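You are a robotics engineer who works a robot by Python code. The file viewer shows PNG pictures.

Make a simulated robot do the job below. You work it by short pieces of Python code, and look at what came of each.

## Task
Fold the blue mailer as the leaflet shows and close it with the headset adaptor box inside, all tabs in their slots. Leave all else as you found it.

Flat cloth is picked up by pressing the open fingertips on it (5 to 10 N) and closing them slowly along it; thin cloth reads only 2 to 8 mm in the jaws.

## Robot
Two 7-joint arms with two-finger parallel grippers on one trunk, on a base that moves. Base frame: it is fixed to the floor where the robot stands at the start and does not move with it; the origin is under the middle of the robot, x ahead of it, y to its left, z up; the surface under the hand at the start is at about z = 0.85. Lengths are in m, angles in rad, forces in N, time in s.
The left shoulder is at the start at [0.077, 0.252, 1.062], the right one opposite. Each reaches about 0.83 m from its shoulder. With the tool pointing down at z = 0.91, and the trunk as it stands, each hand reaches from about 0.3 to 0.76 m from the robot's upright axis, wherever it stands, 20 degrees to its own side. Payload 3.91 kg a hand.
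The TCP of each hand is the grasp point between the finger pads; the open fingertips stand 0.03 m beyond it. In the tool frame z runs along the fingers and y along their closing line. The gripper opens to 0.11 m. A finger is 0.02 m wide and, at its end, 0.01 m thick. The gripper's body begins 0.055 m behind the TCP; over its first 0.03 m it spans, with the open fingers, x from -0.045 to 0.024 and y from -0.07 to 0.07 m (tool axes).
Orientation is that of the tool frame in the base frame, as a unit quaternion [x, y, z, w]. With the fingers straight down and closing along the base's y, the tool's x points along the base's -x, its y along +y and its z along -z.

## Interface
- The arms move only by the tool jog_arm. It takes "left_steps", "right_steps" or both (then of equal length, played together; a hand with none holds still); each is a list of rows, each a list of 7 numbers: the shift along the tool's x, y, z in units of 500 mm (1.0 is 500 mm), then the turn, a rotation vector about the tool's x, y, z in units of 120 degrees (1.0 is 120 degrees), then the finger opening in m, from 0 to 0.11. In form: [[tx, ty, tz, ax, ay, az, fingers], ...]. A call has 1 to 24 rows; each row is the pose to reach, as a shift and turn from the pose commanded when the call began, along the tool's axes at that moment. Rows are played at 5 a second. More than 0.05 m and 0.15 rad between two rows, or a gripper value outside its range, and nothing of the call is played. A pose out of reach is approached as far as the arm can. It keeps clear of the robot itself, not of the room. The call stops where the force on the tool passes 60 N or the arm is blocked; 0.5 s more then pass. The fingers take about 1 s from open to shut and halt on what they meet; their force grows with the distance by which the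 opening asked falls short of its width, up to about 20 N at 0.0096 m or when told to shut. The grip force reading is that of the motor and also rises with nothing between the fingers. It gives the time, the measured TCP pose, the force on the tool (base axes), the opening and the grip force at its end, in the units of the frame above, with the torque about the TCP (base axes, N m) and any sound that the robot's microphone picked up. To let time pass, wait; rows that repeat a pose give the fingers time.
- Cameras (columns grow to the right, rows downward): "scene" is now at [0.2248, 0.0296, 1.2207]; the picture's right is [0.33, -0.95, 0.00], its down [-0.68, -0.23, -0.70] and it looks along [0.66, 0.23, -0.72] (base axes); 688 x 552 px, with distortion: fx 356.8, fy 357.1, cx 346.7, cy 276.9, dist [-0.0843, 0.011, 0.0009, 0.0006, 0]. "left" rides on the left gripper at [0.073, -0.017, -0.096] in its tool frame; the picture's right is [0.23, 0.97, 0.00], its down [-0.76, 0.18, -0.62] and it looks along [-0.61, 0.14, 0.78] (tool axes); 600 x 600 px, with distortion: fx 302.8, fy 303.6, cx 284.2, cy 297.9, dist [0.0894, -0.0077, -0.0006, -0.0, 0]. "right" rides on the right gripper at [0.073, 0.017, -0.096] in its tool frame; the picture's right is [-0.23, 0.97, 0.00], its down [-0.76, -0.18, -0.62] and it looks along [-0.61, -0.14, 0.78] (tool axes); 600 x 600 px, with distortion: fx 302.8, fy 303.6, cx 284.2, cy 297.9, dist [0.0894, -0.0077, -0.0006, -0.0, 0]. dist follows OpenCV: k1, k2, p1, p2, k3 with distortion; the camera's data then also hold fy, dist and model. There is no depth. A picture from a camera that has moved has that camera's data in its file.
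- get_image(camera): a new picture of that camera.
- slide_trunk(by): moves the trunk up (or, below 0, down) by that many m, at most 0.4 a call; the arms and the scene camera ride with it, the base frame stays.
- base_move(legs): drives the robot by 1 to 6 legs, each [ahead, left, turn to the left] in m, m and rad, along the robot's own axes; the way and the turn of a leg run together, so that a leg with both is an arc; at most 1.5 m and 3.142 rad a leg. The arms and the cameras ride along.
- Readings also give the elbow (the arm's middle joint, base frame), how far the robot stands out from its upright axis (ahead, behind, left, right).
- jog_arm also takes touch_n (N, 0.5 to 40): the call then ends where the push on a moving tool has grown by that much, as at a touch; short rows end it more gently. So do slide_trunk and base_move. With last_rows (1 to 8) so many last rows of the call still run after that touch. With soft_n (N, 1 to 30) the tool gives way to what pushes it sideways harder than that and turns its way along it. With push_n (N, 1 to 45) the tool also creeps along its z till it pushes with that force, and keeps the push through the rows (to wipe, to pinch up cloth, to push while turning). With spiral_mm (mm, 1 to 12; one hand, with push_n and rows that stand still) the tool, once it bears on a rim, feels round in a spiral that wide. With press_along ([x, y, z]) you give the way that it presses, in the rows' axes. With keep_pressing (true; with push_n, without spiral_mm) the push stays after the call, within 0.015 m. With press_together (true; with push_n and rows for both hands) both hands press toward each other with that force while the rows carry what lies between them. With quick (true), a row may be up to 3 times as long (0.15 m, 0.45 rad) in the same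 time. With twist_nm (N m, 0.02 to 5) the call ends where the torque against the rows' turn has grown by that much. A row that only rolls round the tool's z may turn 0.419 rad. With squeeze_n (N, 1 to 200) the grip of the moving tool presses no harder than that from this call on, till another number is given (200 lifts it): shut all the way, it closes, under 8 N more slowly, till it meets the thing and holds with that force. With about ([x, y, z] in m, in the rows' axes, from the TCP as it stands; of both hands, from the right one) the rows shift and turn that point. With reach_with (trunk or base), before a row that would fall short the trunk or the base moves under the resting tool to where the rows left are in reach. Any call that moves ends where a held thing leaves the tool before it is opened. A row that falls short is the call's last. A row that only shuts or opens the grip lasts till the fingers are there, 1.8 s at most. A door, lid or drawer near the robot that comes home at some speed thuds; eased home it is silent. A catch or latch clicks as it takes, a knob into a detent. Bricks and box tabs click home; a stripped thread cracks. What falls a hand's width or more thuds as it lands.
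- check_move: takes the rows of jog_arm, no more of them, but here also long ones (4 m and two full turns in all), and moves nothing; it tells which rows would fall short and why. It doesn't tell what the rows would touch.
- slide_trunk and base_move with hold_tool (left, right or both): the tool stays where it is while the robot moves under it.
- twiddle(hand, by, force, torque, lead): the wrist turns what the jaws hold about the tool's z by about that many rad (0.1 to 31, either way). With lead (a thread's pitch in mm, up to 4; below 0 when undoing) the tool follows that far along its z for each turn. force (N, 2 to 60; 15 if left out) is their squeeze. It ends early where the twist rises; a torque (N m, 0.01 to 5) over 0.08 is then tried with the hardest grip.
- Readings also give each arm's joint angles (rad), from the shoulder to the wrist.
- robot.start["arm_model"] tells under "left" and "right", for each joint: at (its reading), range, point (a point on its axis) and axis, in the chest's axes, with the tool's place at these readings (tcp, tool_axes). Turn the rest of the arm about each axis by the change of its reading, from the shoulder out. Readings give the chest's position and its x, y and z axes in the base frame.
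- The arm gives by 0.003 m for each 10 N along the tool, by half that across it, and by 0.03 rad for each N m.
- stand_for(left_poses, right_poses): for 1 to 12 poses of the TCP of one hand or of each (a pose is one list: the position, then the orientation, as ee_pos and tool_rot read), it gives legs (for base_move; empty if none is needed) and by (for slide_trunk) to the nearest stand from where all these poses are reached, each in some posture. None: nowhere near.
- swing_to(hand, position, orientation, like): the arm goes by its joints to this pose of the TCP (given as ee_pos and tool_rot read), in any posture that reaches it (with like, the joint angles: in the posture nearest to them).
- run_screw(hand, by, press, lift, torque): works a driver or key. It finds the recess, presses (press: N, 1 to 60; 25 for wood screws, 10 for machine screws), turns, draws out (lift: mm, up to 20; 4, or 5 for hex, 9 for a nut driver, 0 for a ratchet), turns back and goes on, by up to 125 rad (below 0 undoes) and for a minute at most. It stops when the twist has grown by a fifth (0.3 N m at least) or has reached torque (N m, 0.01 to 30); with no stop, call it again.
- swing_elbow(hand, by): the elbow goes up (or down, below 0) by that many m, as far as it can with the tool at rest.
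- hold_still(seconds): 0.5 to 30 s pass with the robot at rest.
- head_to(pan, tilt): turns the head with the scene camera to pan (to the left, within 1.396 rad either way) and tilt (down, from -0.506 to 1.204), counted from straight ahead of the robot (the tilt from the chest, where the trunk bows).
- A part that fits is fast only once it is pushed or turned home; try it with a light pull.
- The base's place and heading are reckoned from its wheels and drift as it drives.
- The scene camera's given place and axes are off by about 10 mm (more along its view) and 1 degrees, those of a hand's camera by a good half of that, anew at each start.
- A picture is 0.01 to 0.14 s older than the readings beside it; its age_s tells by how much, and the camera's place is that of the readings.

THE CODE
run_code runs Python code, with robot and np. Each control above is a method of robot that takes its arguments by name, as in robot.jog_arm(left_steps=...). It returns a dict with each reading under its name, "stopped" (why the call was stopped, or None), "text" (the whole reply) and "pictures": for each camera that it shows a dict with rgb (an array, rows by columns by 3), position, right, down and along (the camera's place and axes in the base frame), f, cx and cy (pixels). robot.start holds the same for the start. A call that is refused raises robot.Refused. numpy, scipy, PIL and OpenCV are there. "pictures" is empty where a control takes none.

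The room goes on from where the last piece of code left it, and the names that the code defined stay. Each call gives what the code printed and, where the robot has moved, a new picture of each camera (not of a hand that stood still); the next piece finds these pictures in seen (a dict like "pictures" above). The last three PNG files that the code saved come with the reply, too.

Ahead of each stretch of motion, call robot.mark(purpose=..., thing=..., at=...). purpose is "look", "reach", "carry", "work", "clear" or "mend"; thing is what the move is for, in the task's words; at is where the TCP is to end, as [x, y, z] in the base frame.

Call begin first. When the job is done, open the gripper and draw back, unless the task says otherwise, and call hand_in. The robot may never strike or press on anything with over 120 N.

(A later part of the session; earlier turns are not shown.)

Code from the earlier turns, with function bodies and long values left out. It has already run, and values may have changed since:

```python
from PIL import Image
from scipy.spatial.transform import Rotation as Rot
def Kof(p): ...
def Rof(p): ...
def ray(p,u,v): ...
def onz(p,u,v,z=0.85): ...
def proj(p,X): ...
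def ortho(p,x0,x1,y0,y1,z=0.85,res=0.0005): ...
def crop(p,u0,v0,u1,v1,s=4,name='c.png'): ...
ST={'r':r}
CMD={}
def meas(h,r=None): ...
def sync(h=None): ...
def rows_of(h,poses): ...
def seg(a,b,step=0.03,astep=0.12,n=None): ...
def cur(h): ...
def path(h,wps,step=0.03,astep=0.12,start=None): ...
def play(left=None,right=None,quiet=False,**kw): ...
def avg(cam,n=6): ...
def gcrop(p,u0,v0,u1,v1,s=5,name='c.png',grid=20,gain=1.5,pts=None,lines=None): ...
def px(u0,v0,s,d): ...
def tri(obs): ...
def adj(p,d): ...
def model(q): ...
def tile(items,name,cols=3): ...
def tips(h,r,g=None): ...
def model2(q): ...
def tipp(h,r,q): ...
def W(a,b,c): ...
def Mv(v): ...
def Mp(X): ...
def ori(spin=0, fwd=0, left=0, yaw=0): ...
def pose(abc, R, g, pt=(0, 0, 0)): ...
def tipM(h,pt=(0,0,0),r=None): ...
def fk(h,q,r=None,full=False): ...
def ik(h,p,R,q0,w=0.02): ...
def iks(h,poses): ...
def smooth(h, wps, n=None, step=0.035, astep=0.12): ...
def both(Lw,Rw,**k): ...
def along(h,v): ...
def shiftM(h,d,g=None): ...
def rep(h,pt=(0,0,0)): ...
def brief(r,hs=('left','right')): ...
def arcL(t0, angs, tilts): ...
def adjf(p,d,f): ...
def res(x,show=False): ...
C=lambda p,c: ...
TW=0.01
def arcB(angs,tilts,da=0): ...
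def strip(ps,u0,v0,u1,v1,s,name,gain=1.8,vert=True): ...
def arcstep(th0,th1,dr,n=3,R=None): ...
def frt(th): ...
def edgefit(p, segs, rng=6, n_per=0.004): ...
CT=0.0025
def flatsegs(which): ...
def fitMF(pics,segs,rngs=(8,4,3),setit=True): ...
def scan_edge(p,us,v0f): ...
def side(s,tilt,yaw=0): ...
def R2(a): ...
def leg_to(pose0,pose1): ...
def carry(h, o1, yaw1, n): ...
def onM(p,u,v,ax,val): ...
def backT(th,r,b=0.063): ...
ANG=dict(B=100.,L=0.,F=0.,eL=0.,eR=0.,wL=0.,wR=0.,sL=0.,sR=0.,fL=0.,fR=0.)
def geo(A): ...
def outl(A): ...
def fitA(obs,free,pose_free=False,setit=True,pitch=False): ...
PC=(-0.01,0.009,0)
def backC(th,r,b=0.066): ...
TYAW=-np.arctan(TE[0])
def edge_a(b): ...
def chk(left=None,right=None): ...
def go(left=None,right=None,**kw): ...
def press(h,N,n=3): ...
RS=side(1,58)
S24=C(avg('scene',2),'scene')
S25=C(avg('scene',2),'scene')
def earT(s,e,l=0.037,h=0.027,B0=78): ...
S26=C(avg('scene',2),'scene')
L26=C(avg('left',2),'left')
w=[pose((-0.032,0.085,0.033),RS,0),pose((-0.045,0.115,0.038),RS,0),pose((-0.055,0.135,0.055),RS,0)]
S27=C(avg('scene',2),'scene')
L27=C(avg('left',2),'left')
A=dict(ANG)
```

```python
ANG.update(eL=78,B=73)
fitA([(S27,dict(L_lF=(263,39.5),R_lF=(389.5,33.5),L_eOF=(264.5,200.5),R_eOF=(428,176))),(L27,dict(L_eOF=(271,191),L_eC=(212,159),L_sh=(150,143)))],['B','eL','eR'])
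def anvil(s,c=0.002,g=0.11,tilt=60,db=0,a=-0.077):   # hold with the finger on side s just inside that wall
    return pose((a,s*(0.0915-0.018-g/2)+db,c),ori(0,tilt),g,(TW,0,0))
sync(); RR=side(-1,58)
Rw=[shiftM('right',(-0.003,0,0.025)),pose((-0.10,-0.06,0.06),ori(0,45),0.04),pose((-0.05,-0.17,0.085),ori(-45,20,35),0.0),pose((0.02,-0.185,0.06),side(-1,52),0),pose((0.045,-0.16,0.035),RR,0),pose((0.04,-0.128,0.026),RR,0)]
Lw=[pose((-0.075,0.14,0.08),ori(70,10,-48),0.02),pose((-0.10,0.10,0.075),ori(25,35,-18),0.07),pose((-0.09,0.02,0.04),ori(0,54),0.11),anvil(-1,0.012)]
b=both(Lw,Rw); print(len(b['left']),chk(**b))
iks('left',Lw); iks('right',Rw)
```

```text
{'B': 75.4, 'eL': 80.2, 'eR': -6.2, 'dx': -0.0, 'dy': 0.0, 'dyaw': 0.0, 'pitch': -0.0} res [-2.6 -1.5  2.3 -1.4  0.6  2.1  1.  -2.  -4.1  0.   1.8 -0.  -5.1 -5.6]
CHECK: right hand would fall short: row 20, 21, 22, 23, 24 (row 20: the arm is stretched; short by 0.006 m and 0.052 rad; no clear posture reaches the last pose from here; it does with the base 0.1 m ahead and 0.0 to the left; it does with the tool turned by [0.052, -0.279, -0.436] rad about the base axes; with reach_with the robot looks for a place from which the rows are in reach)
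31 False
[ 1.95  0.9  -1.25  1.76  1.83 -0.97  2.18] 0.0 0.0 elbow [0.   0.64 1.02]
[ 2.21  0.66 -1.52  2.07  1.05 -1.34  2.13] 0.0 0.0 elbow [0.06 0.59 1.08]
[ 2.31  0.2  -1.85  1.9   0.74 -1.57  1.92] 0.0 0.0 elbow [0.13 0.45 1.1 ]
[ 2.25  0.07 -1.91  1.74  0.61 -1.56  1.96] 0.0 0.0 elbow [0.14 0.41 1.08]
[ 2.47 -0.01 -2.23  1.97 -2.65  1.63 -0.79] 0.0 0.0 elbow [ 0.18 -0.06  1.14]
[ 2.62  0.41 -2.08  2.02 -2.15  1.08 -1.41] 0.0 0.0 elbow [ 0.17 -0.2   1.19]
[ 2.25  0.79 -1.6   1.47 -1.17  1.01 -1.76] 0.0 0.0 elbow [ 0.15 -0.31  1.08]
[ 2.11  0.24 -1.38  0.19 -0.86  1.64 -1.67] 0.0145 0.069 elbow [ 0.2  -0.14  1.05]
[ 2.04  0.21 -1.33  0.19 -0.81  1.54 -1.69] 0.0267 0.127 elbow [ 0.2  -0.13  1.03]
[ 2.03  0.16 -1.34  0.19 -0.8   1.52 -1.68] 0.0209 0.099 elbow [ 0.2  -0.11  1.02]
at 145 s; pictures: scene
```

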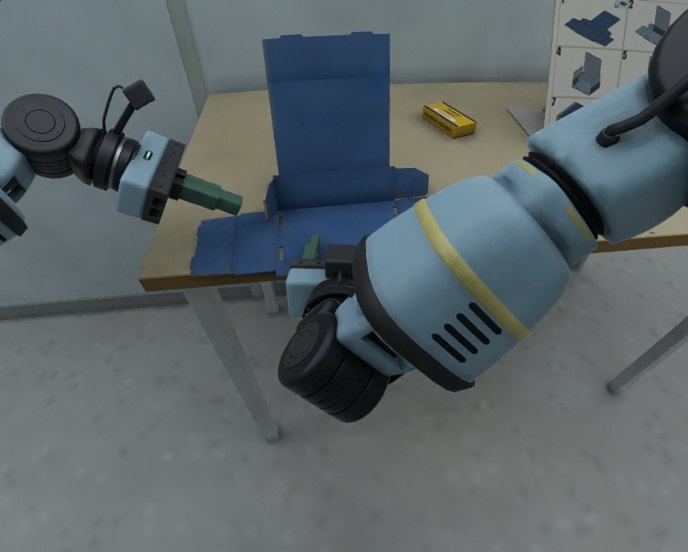

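```python
Rw=[shiftM('right',(-0.003,0,0.025)),pose((-0.10,-0.06,0.06),ori(0,45),0.04),pose((-0.07,-0.16,0.085),ori(-45,20,35),0.0),pose((-0.025,-0.19,0.075),side(-1,55,8),0)]
Lw=[pose((-0.075,0.14,0.08),ori(70,10,-48),0.02),pose((-0.10,0.10,0.075),ori(25,35,-18),0.07),pose((-0.09,0.02,0.04),ori(0,54),0.11),anvil(-1,0.012)]
robot.mark(purpose="reach",thing="blue mailer (hold its base down)",at=list(Lw[-1][0]))
r=go(**both(Lw,Rw)); sync()
r=go(left=path('left',[anvil(-1,-0.002)],0.003),touch_n=3); press('left',12); rep('left',(TW,0,0))
o1=np.r_[R2(TYAW)@[0.440,0.104],0.85]; pl=carry('left',o1,0.15,8)
robot.mark(purpose="carry",thing="blue mailer (right wing over the edge)",at=list(pl[-1][0]))
r=go(left=pl,push_n=14,press_along=along('left',(0,0,-1)),keep_pressing=True); sync('left')
MF=dict(o=o1+[0.003,0,0],yaw=0.175)
S28=C(avg('scene',2),'scene'); R28=C(avg('right',2),'right'); gcrop(S28,170,20,570,320,4,'b.png',grid=20,lines=outl(ANG))
```

```text
left tip mm [-93.7 110.3  74.6] err [0.9 0.2 0.4] aerr [-0.     0.001 -0.004] F [ 0.8  0.7 -0.5] T [0.01 0.01 0.03] open 0.0573 gf 0.1
right tip mm [ -76.8 -131.1   64.6] err [ 4.3 -1.3 -9.7] aerr [-0.     0.036  0.006] F [ 0.1 -0.2 -0.2] T [0.01 0.02 0.03] open 0.0117 gf 0.1
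  t 149.3 []
left tip mm [-73.1 -18.6  21.1] err [-1.1 -0.1  0.5] aerr [0.002 0.002 0.001] F [-0.2 -0.1 -0.2] T [-0.   -0.01  0.01] open 0.1098 gf 0.1
right tip mm [ -24.2 -190.5   62.6] err [  1.6  -0.5 -12.2] aerr [-0.002  0.039  0.005] F [-0.9 -0.1 -0.1] T [0.03 0.01 0.05] open 0.0 gf 15.8
  t 152.7 []
left tip mm [-72.  -18.7  12. ] err [ 0.  -0.2  5.3] aerr [0.001 0.001 0.001] F [ 1.1 -0.1  0.3] T [-0.01  0.    0.  ] open 0.1098 gf 0.0
  t 154.4 ["stopped in row 5 (left hand): the force on the tool changed by as much as was asked; the commanded pose now lies on the row's line, as far along as the tool got"]
left tip mm [-71.6 -19.4  11.4] err [ 0.1 -0.7 -1. ] aerr [-0.003 -0.016 -0.003] F [ 0.6 -0.  13.8] T [ 0.12 -0.3   0.01] open 0.1098 gf 0.0
  t 155.2 []
left tip [-76.5 -19.4   2.7] F(M) [ 0.6 -0.  13.8] T(M) [ 0.12 -0.3   0.01] open 0.1098
left tip mm [-100.6   -9.8   11.2] err [-0.2  0.1 -0.4] aerr [-0.002 -0.006 -0.003] F [ 0.1 -0.7 13.7] T [ 0.09 -0.3  -0.03] open 0.1098 gf 0.0
  t 157.2 []
at 157 s; pictures: scene, right, left, b.png
```

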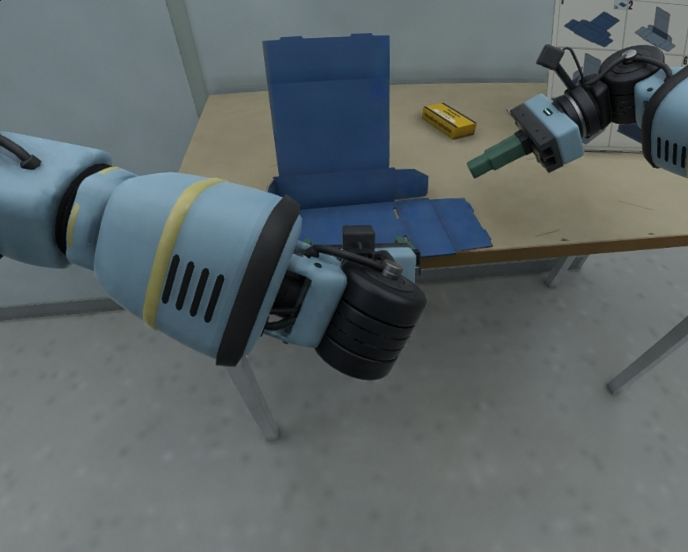

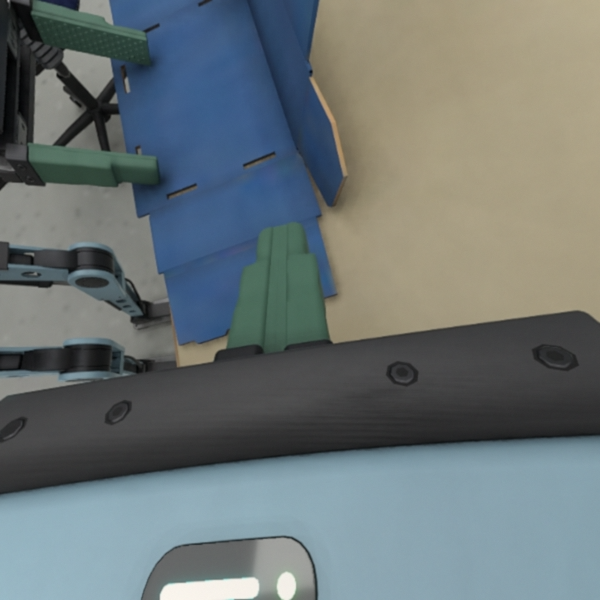

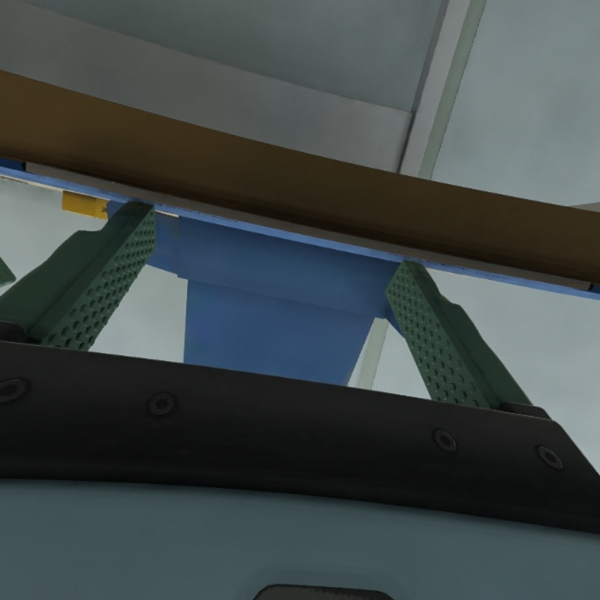

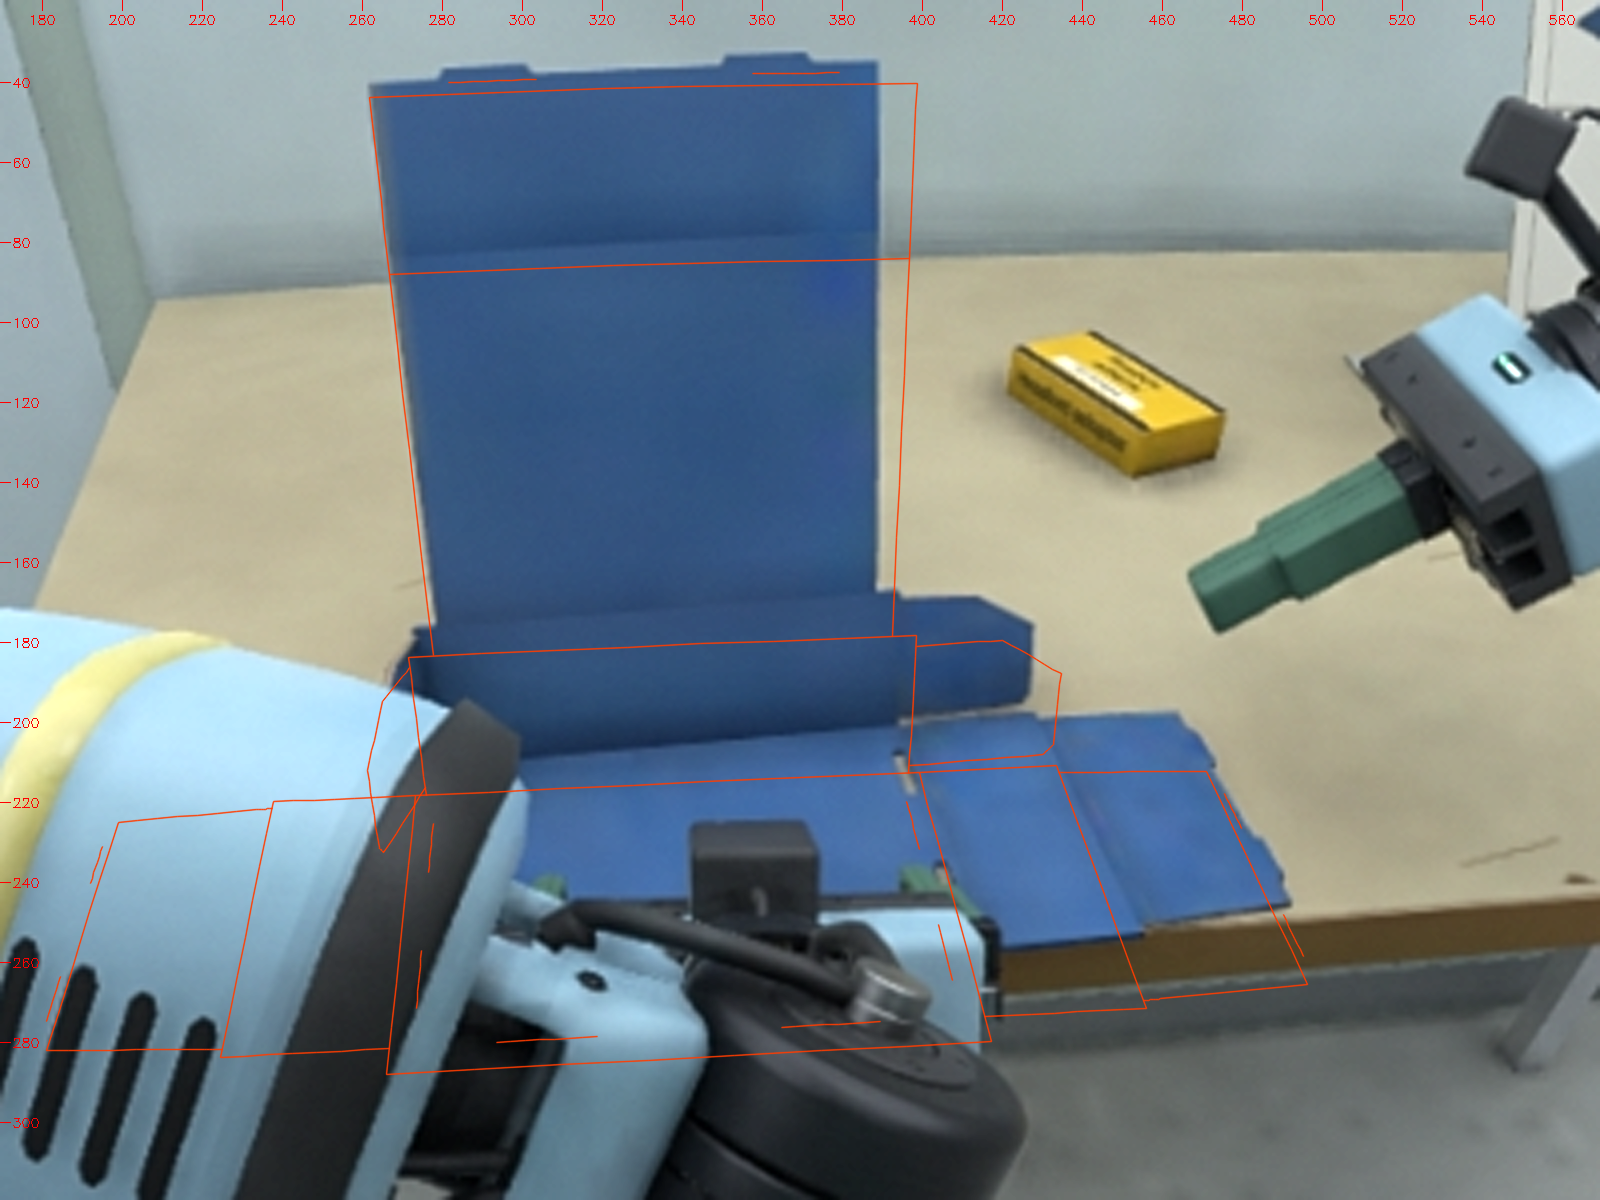

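```python
MF=dict(o=np.array([0.4334,0.2025,0.85]),yaw=0.2453)
def unpress(h):
    # the commanded pose lies deeper than the measured one while the hand presses
    r=ST['r']; p,R=meas(h); F=np.array(r[h+'_wrist_force']); T=np.array(r[h+'_ft_torque'])
    CMD[h]=(p-np.array([0,0,0.00052*F[2]]),Rot.from_rotvec(-0.06*T)*R)
unpress('left'); sync('right')
Lw=[pose((-0.103,-0.012,0.013),ori(0,60,0,-5),0.11,(TW,0,0)),pose((-0.098,-0.014,0.014),ori(0,60,0,-7),0.11,(TW,0,0))]
RR=side(-1,56,12)
Rw=[pose((0.02,-0.185,0.055),RR,0),pose((0.04,-0.16,0.032),RR,0),pose((0.038,-0.12,0.022),RR,0)]
robot.mark(purpose="reach",thing="blue mailer (right ear)",at=list(Rw[-1][0]))
b=both(Lw,Rw,step=0.025); print(chk(**b)); iks('right',Rw)
```

```text
CHECK: right hand would fall short: row 4, 5 (row 4: the arm is stretched; short by 0.008 m and 0.0 rad; another posture of the arm reaches the last pose; with reach_with the robot looks for a place from which the rows are in reach)
False
[ 2.11  0.39 -1.68  0.46 -0.5   1.4  -1.54] 0.0 0.0 elbow [ 0.2  -0.18  1.05]
[ 2.07  0.21 -1.67  0.19 -0.49  1.44 -1.61] 0.0045 0.021 elbow [ 0.2  -0.13  1.03]
[ 2.05  0.2  -1.68  0.29 -0.49  1.36 -1.57] 0.0 0.0 elbow [ 0.2  -0.12  1.03]
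at 157 s; pictures: scene
```

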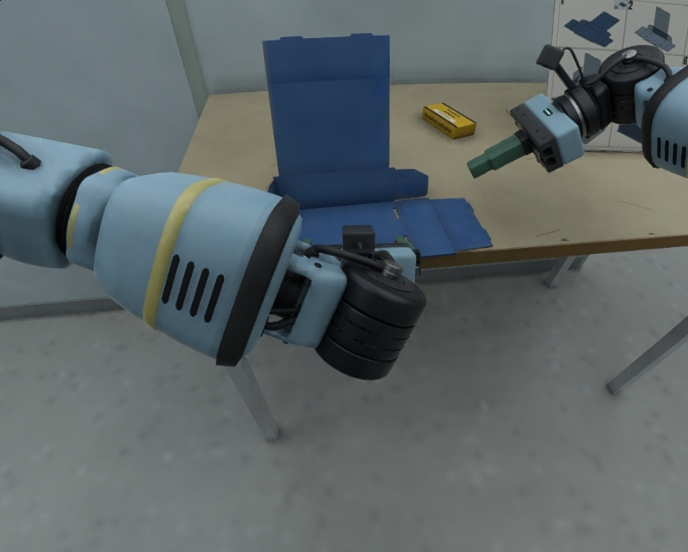

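```python
RR=side(-1,54,17)
Rw=[pose((0.005,-0.155,0.075),RR,0),pose((0.036,-0.13,0.06),RR,0),pose((0.036,-0.127,0.024),RR,0)]
b=both(Lw,Rw,step=0.025); r=go(**b)
R29=C(avg('right',2),'right'); S29=C(avg('scene',2),'scene')
```

```text
left tip mm [-92.7 -13.3  22.3] err [ 0.3  1.1 -0.4] aerr [ 0.008 -0.002  0.002] F [-0.8  0.1 -0.7] T [-0.    0.03 -0.05] open 0.1098 gf 0.1
right tip mm [  37.5 -128.5   25.5] err [ 1.4 -1.5  1.5] aerr [-0.001 -0.003 -0.004] F [-0.   0.3 -0.8] T [-0.01  0.    0.01] open 0.0 gf 15.8
  t 158.9 []
at 159 s; pictures: scene, right, left
```

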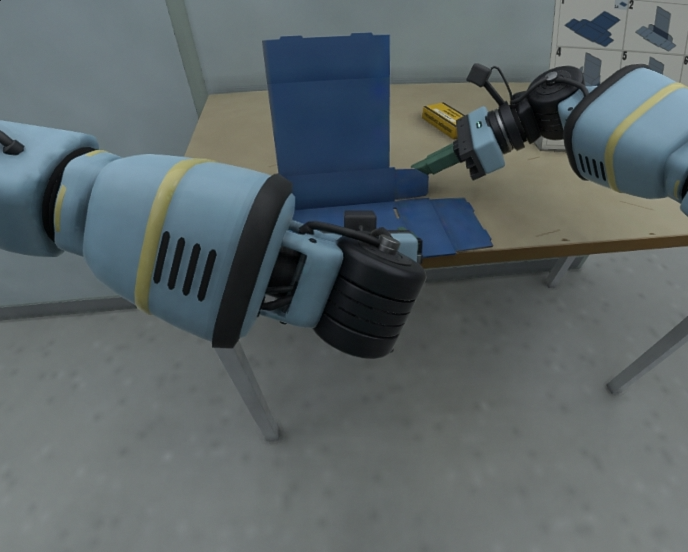

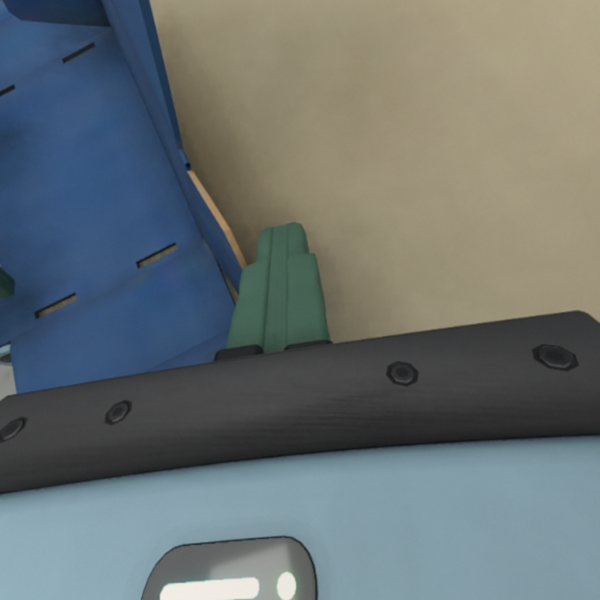

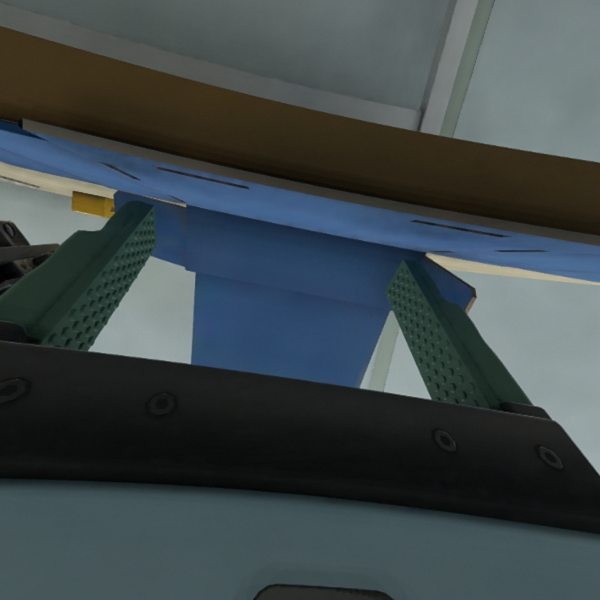

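```python
t=(W(0,0,0)-W(0,0,0)); tgt=pose((-0.006,-0.128,0.023),side(-1,56,6),0)
robot.mark(purpose="carry",thing="blue mailer (right wing over the edge)",at=list(tgt[0]))
r=go(right=smooth('right',[tgt],step=0.008))
R30=C(avg('right',2),'right'); S30=C(avg('scene',2),'scene'); gcrop(S30,240,20,560,300,5,'b.png',grid=20); gcrop(R30,0,0,400,400,3,'a.png')
```

```text
right tip mm [  -5.  -128.3   24.2] err [ 0.9 -0.3  1.1] aerr [ 0.002 -0.003 -0.003] F [0.  0.6 0.6] T [-0.01 -0.01  0.01] open 0.0 gf 15.7
  t 160.8 []
at 161 s; pictures: scene, right, b.png, a.png
```

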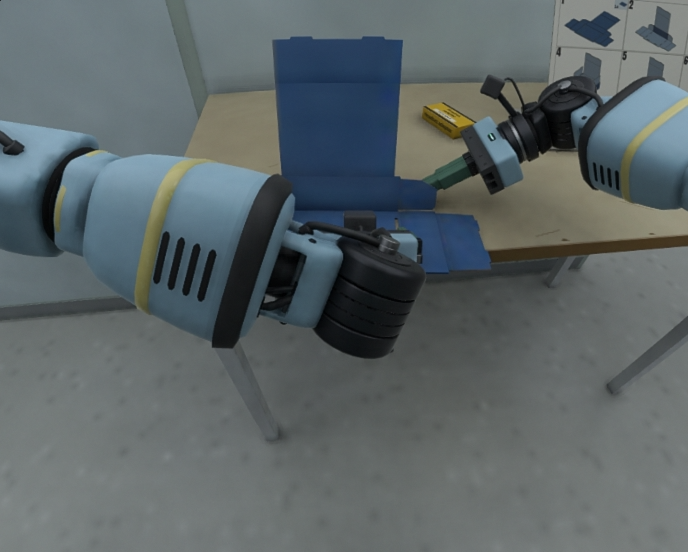

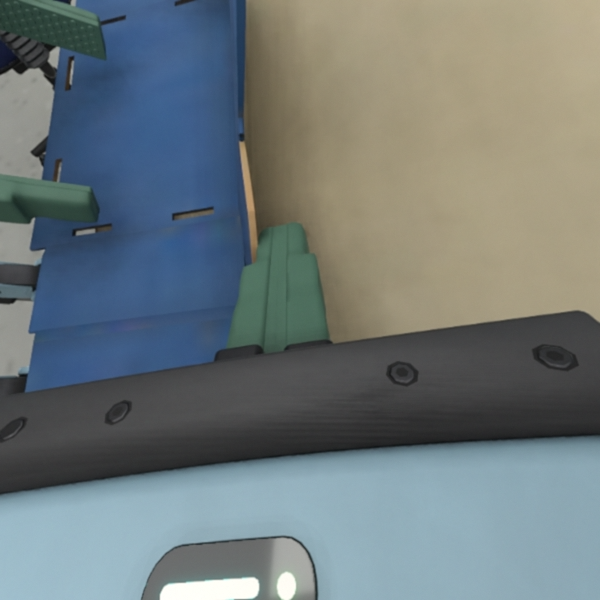

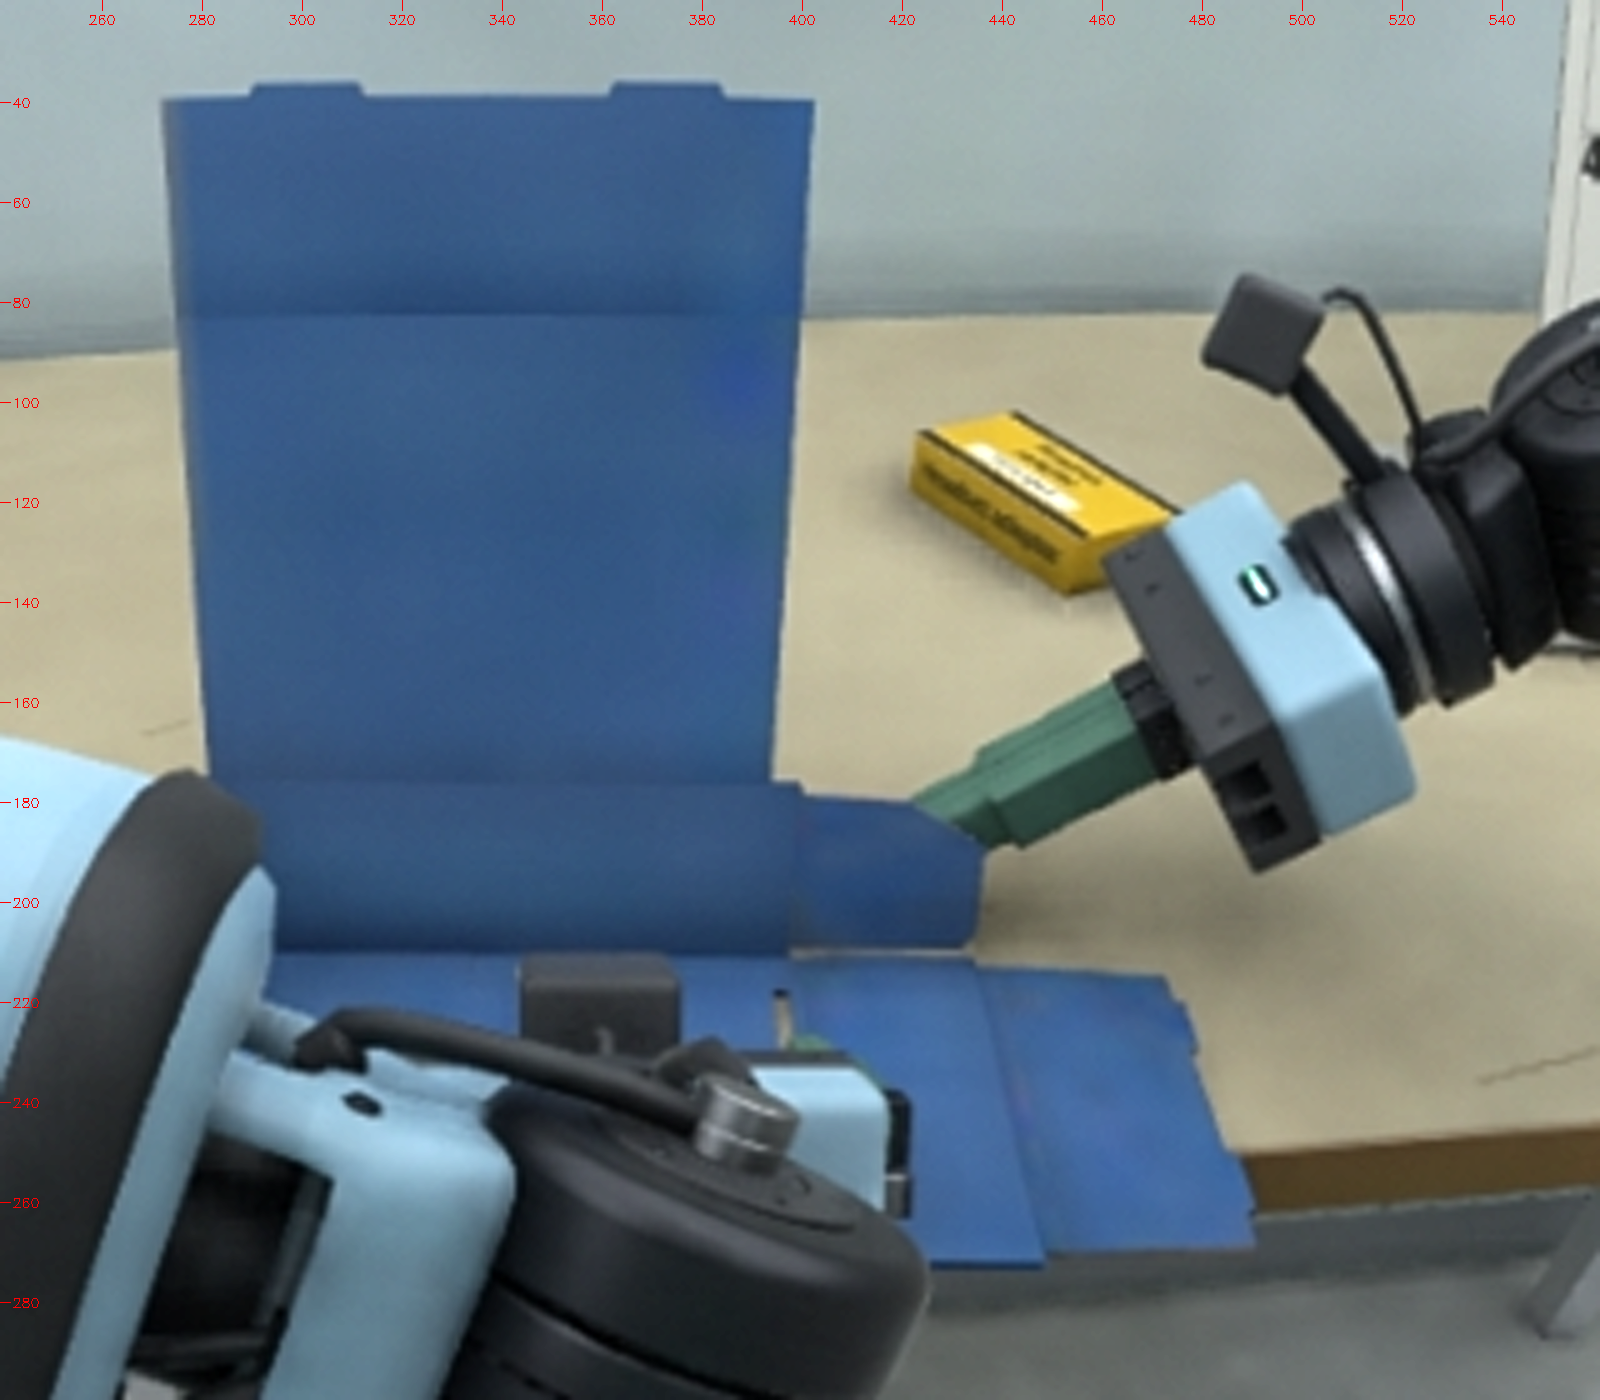

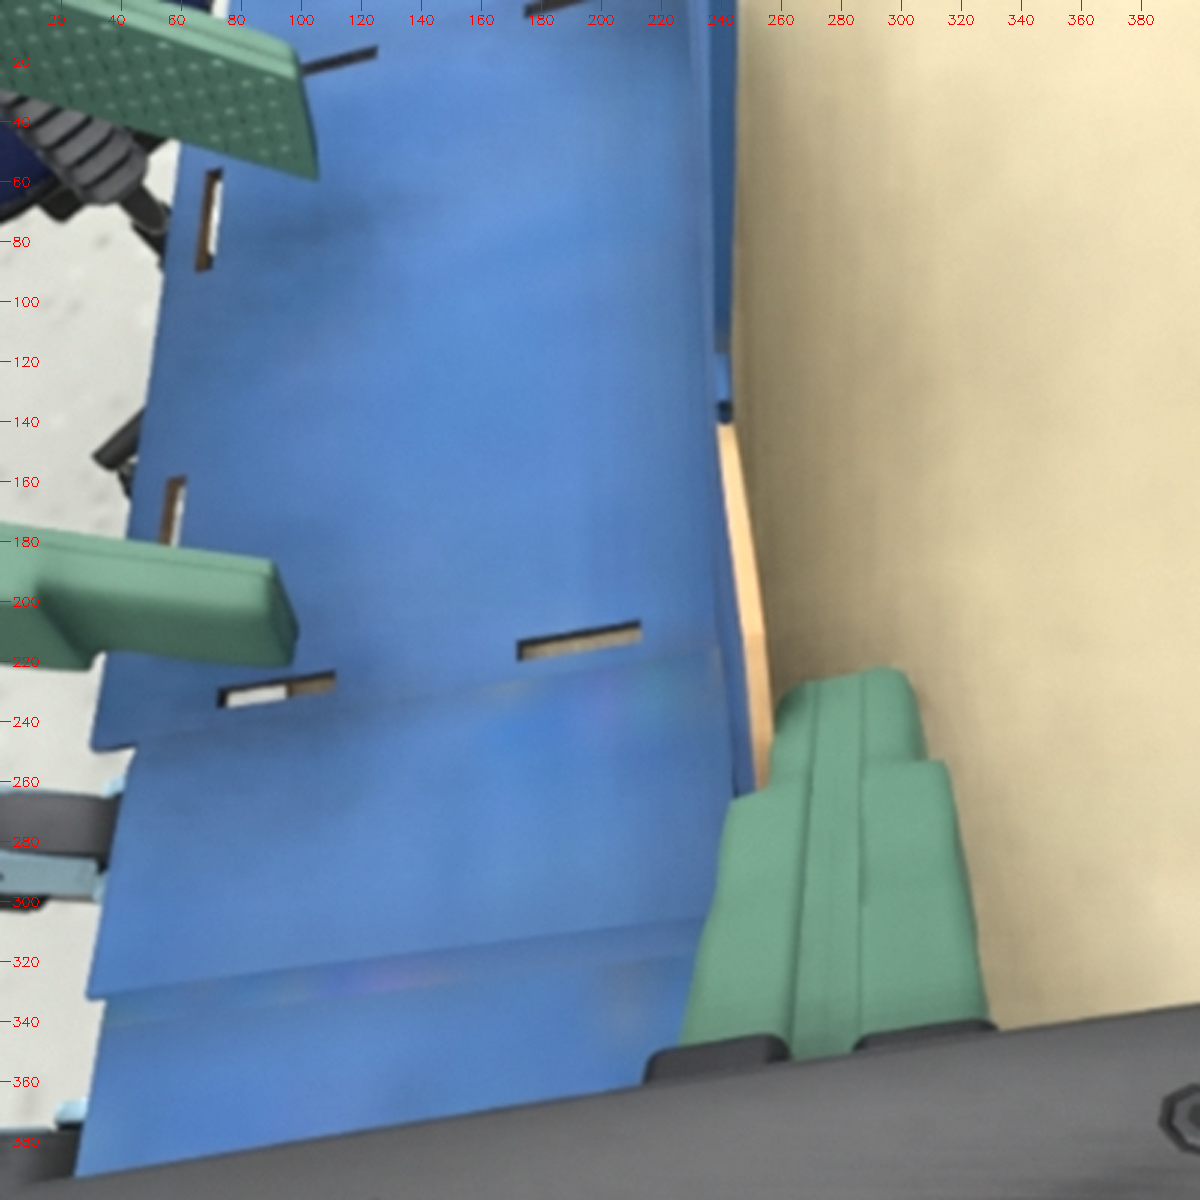

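```python
oS30=px(240,20,5,dict(L_lF=(162,100),R_lF=(815,100),R_lr=(772,781),R_eOF=(985,848),R_fFO=(1167,977),R_fNO=(1255,1245),R_wNO=(1044,1263),R_s2f=(780,989),R_wFO=(974,960)))
oR30=px(0,0,3,dict(R_bN=(90,750),R_wNI=(136,748),R_wNO=(86,998),R_s1n=(219,699),R_s1f=(335,680),R_s2n=(517,651),R_s2f=(641,630),L_fso=(213,169),L_fsi=(203,271),R_fsi=(178,477),L_s1f=(377,51)))
fitA([(S30,oS30)],['B','eR'],True,False); fitA([(R30,oR30)],[],True,False)
fitA([(S30,oS30),(R30,oR30)],['B','eR'],True); print(MF,[round(edge_a(b),3) for b in (-0.2,-0.09,0,0.09,0.2)])
sync()
w=[anvil(-1,0.008),anvil(-1,0.001)]
robot.mark(purpose="work",thing="blue mailer (hold its base down)",at=list(w[-1][0]))
r=go(left=smooth('left',w,step=0.008)); sync('left'); press('left',22,4); rep('left',(TW,0,0)); rep('right')
R31=C(avg('right',2),'right'); p_,R_=meas('left')
gcrop(R31,0,0,300,300,4,'a.png',pts=[p_+R_.apply([x,y,z]) for x in (-0.01,0.01) for y,z in ((-0.055,0.028),(0.055,0.028),(-0.073,0.004))],lines=outl(ANG)[:1])
```

```text
{'B': 71.5, 'eR': -1.6, 'dx': -11.1, 'dy': -3.4, 'dyaw': -9.4, 'pitch': 0.0} res [ 0.  -0.5 -0.4 -0.2 -0.3 -0.   0.5 -0.4 -0.3 -0.1  0.2  0.6  0.   0.   0.   0.4  0.3 -0.4]
{'dx': -12.4, 'dy': -2.7, 'dyaw': -9.0, 'pitch': 0.0} res [-0.6 -0.2  0.  -1.9  0.7  0.5 -1.  -0.1  0.4 -0.  -0.5 -0.   0.4 -0.2  0.6  0.6  0.   0.7 -0.2  0.1  0.3  0.5]
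{'B': 71.1, 'eR': -0.9, 'dx': -12.2, 'dy': -2.9, 'dyaw': -9.1, 'pitch': 0.0} res [-0.6 -0.  -1.2 -0.  -0.8  0.1  0.2 -0.2 -0.6 -0.   0.2  0.6  0.1  0.3 -0.2  0.7 -0.1 -0.3 -0.7 -0.2 -0.  -1.8  0.5  0.6 -1.1 -0.   0.3  0.2 -0.5
  0.3  0.4  0.2  0.9  0.5  0.3  0.7 -0.1  0.1  0.7  0.5]
{'o': array([0.4212, 0.1996, 0.85  ]), 'yaw': np.float64(0.08605827532090513)} [np.float64(-0.079), np.float64(-0.095), np.float64(-0.107), np.float64(-0.119), np.float64(-0.134)]
left tip mm [-71.8 -17.7  12.7] err [0.3 0.8 3.1] aerr [-0.     0.003 -0.001] F [ 0.3 -0.1  2.1] T [-0.   -0.05  0.  ] open 0.1098 gf 0.0
  t 162.1 []
left tip mm [-72.1 -21.4  11.2] err [-0.7 -3.6 -2.2] aerr [-0.002 -0.028 -0.003] F [-0.7 -0.4 20.5] T [ 0.16 -0.47  0.01] open 0.1098 gf 0.1
  t 163.0 []
left tip [-76.9 -21.4   2.5] F(M) [-0.7 -0.4 20.5] T(M) [ 0.16 -0.47  0.01] open 0.1098
right tip [  27.6 -126.4   23.1] F(M) [ 0.6 -0.4 -0.3] T(M) [-0.01  0.01 -0.03] open 0.0
at 163 s; pictures: scene, left, a.png
```

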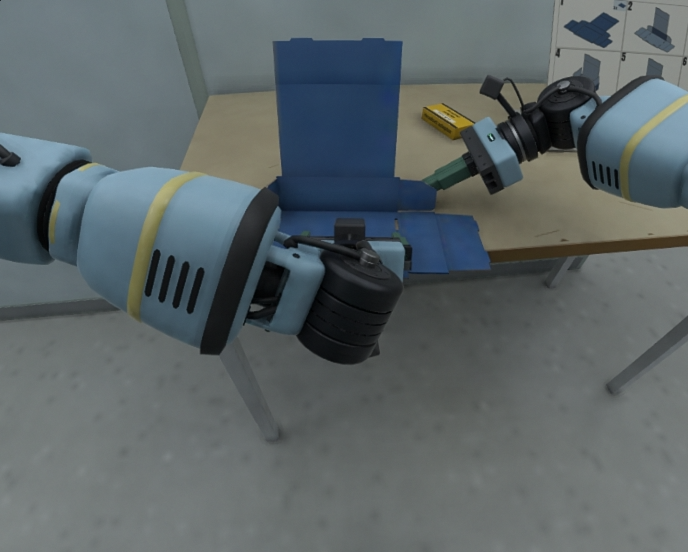

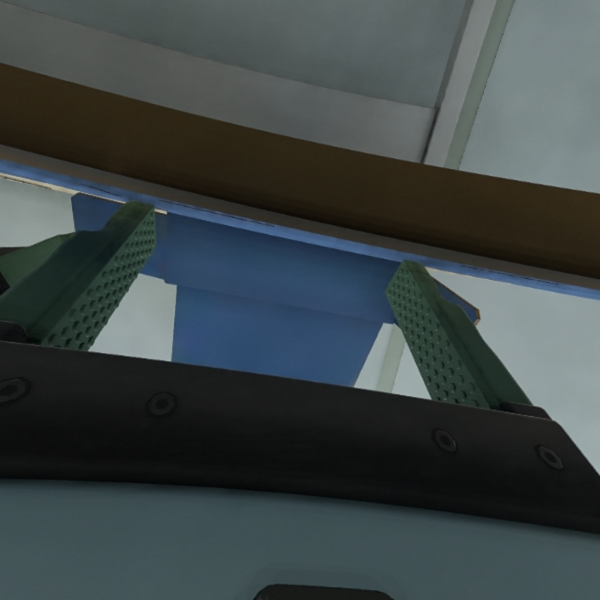

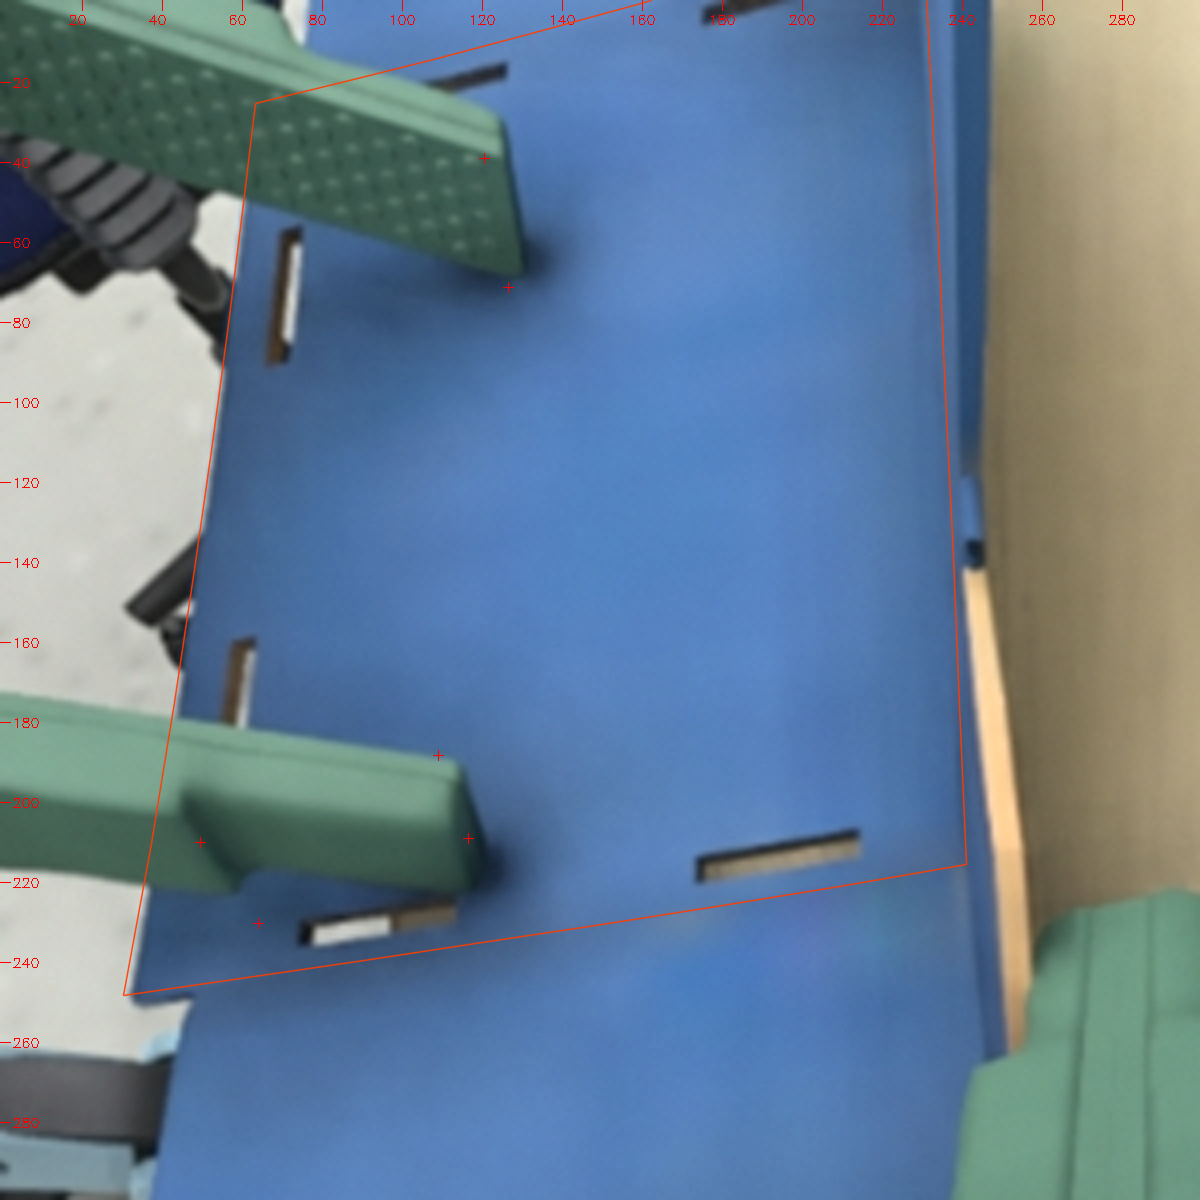

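```python
sync('right'); RR=side(-1,58,0)
w=[pose(earT(-1,e,B0=76),RR,0) for e in (10,30,50,70,90,105,120,132,146)]
robot.mark(purpose="work",thing="blue mailer (right ear in)",at=list(w[-1][0]))
r=go(right=smooth('right',w,step=0.011)+[w[-1]]*3)
R32=C(avg('right',2),'right'); Image.fromarray(R32['rgb']).save('a.png')
w=[pose((-0.031,-0.085,0.033),RR,0),pose((-0.043,-0.115,0.036),RR,0),pose((-0.06,-0.15,0.045),side(-1,58,5),0)]
robot.mark(purpose="clear",thing="blue mailer (right ear)",at=list(w[-1][0]))
r=go(right=smooth('right',w,step=0.014))
R33=C(avg('right',2),'right'); S33=C(avg('scene',2),'scene'); A=dict(ANG); A.update(eR=80,B=72); gcrop(R33,100,0,500,400,3,'b.png',lines=outl(A)[:2]+outl(A)[12:15])
```

```text
right tip mm [-17.  -66.2  31.2] err [0.7 0.2 0.6] aerr [-0.005 -0.004  0.004] F [ 0.2 -0.   0.3] T [ 0.02 -0.   -0.03] open 0.0 gf 16.0
  t 166.9 []
right tip mm [ -59.  -150.4   45. ] err [ 0.9 -0.3  0.1] aerr [-0.005 -0.005  0.003] F [0.4 0.1 0.1] T [ 0.01 -0.   -0.03] open 0.0 gf 15.2
  t 169.2 []
at 169 s; pictures: scene, right, a.png, b.png
```

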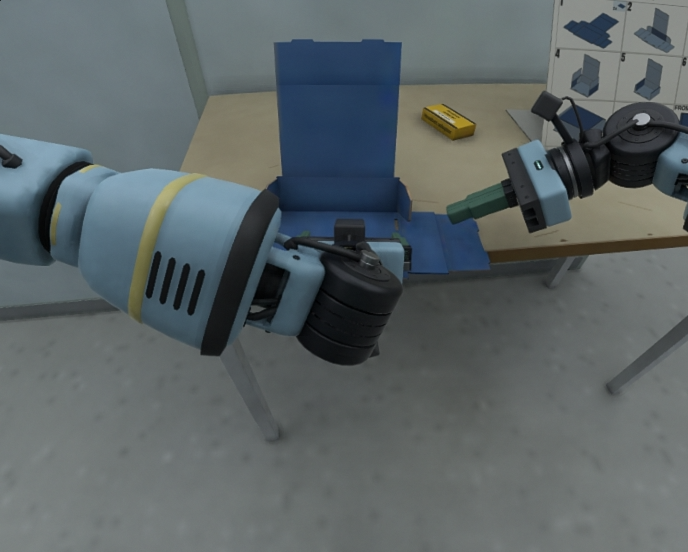

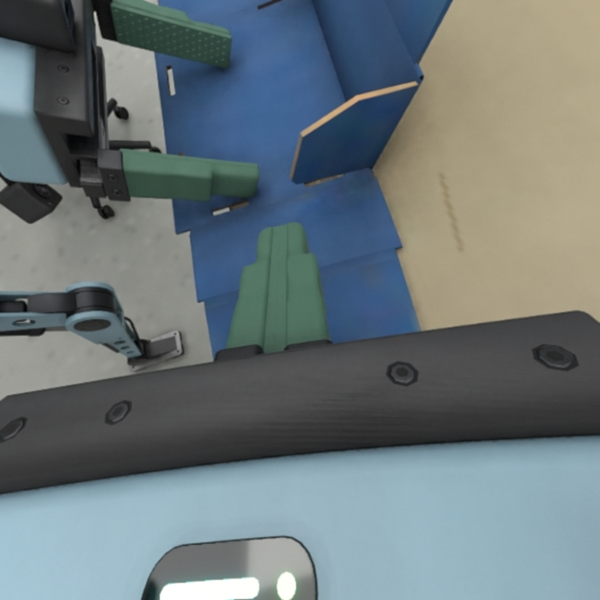

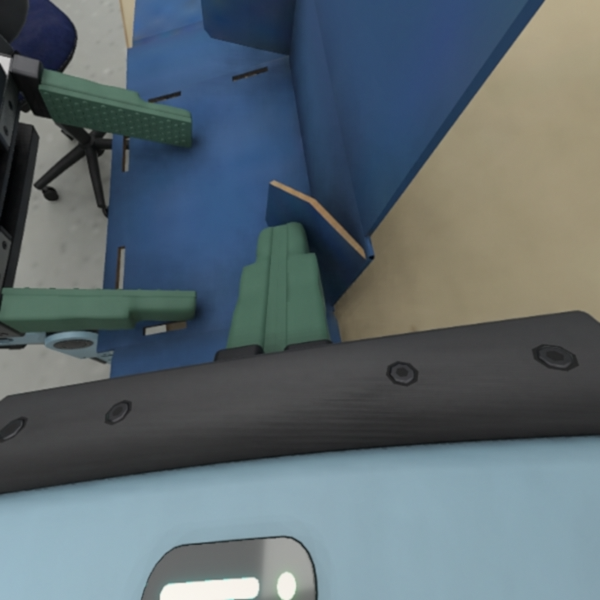

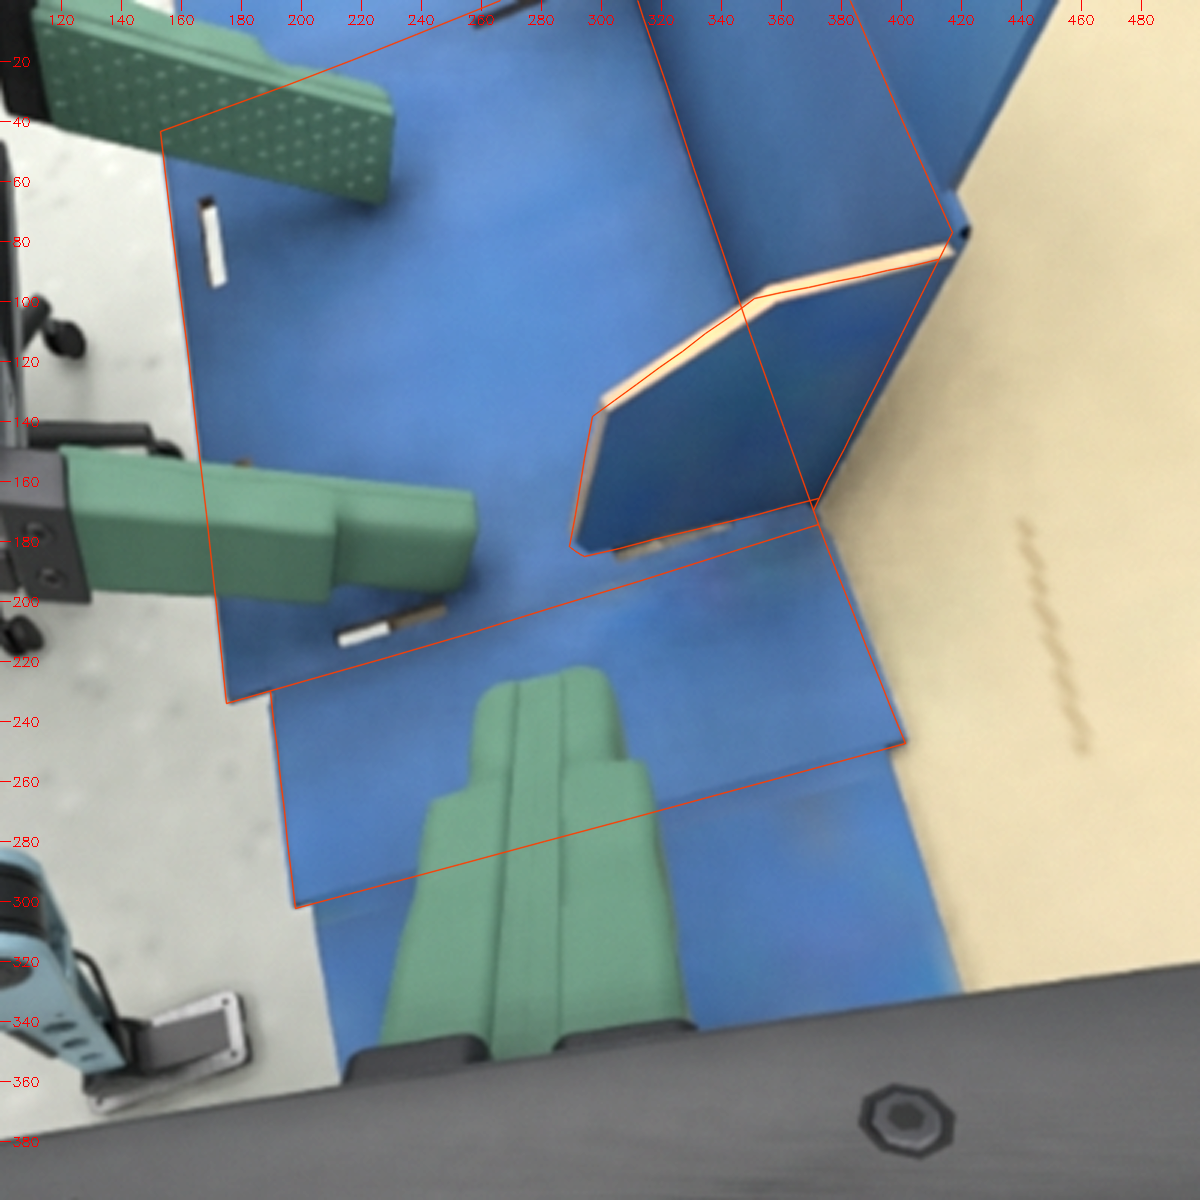

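```python
ANG.update(eR=81,B=70)
def hand(s,tau,yaw=0): return ori(0,0,-s*tau,s*yaw)
def flappt(s,th,phi,l):
    # point on the flap's outer face (b,c), l from its hinge; wall angle th, roll-over angle phi
    u=lambda d:np.array([s*np.cos(np.radians(d)),np.sin(np.radians(d))]); psi=th+phi
    p=np.array([s*0.0942,0.00125])+0.0531*u(th)+0.0060*u(th+phi/2)+l*u(psi)
    return p+0.00125*np.array([s*np.sin(np.radians(psi)),-np.cos(np.radians(psi))])
def push(s,th,phi,l,tau,yaw,a,g):
    psi=th+phi; k=0.5-0.5*np.tanh((psi+tau-180)/12)   # back corner -> pad corner of the inner finger
    b,c=flappt(s,th,phi,l); return pose((a,b,c),hand(s,tau,yaw),g,(0,-s*(g/2+0.0085*k),0))
sync('right'); s=-1
w=[pose((-0.10,-0.195,0.045),ori(-50,0,56,-20),0),pose((-0.142,-0.234,0.012),hand(s,60,35),0),pose((-0.142,-0.232,-0.028),hand(s,60,35),0),pose((-0.108,-0.183,-0.027),hand(s,60,35),0)]
robot.mark(purpose="reach",thing="blue mailer (under the right wing)",at=list(w[-1][0]))
pr=smooth('right',w,step=0.02); print(len(pr)); iks('right',w)
w2=[push(s,10,0,0.03,60,35,-0.105,0),push(s,35,0,0.03,55,28,-0.095,0),push(s,60,0,0.032,46,15,-0.075,0.0),push(s,90,0,0.036,36,0,-0.055,0.02),push(s,90,50,0.038,28,0,-0.055,0.04),push(s,90,100,0.04,22,0,-0.055,0.055)]
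print(chk(right=w+w2))
```

```text
20
[ 2.16  1.13 -1.72  1.88 -0.95  0.61 -1.51] 0.0 0.0 elbow [ 0.07 -0.39  1.06]
[ 2.07  1.36 -1.8   2.16 -1.43  0.31 -1.92] 0.0 0.0 elbow [ 0.   -0.43  1.05]
[ 2.    1.33 -1.84  2.11 -1.45  0.21 -1.97] 0.0 0.0 elbow [ 0.01 -0.43  1.04]
[ 1.91  1.15 -1.71  2.04 -1.82  0.26 -1.56] 0.0 0.0 elbow [ 0.06 -0.4   1.02]
True
at 169 s; pictures: scene
```

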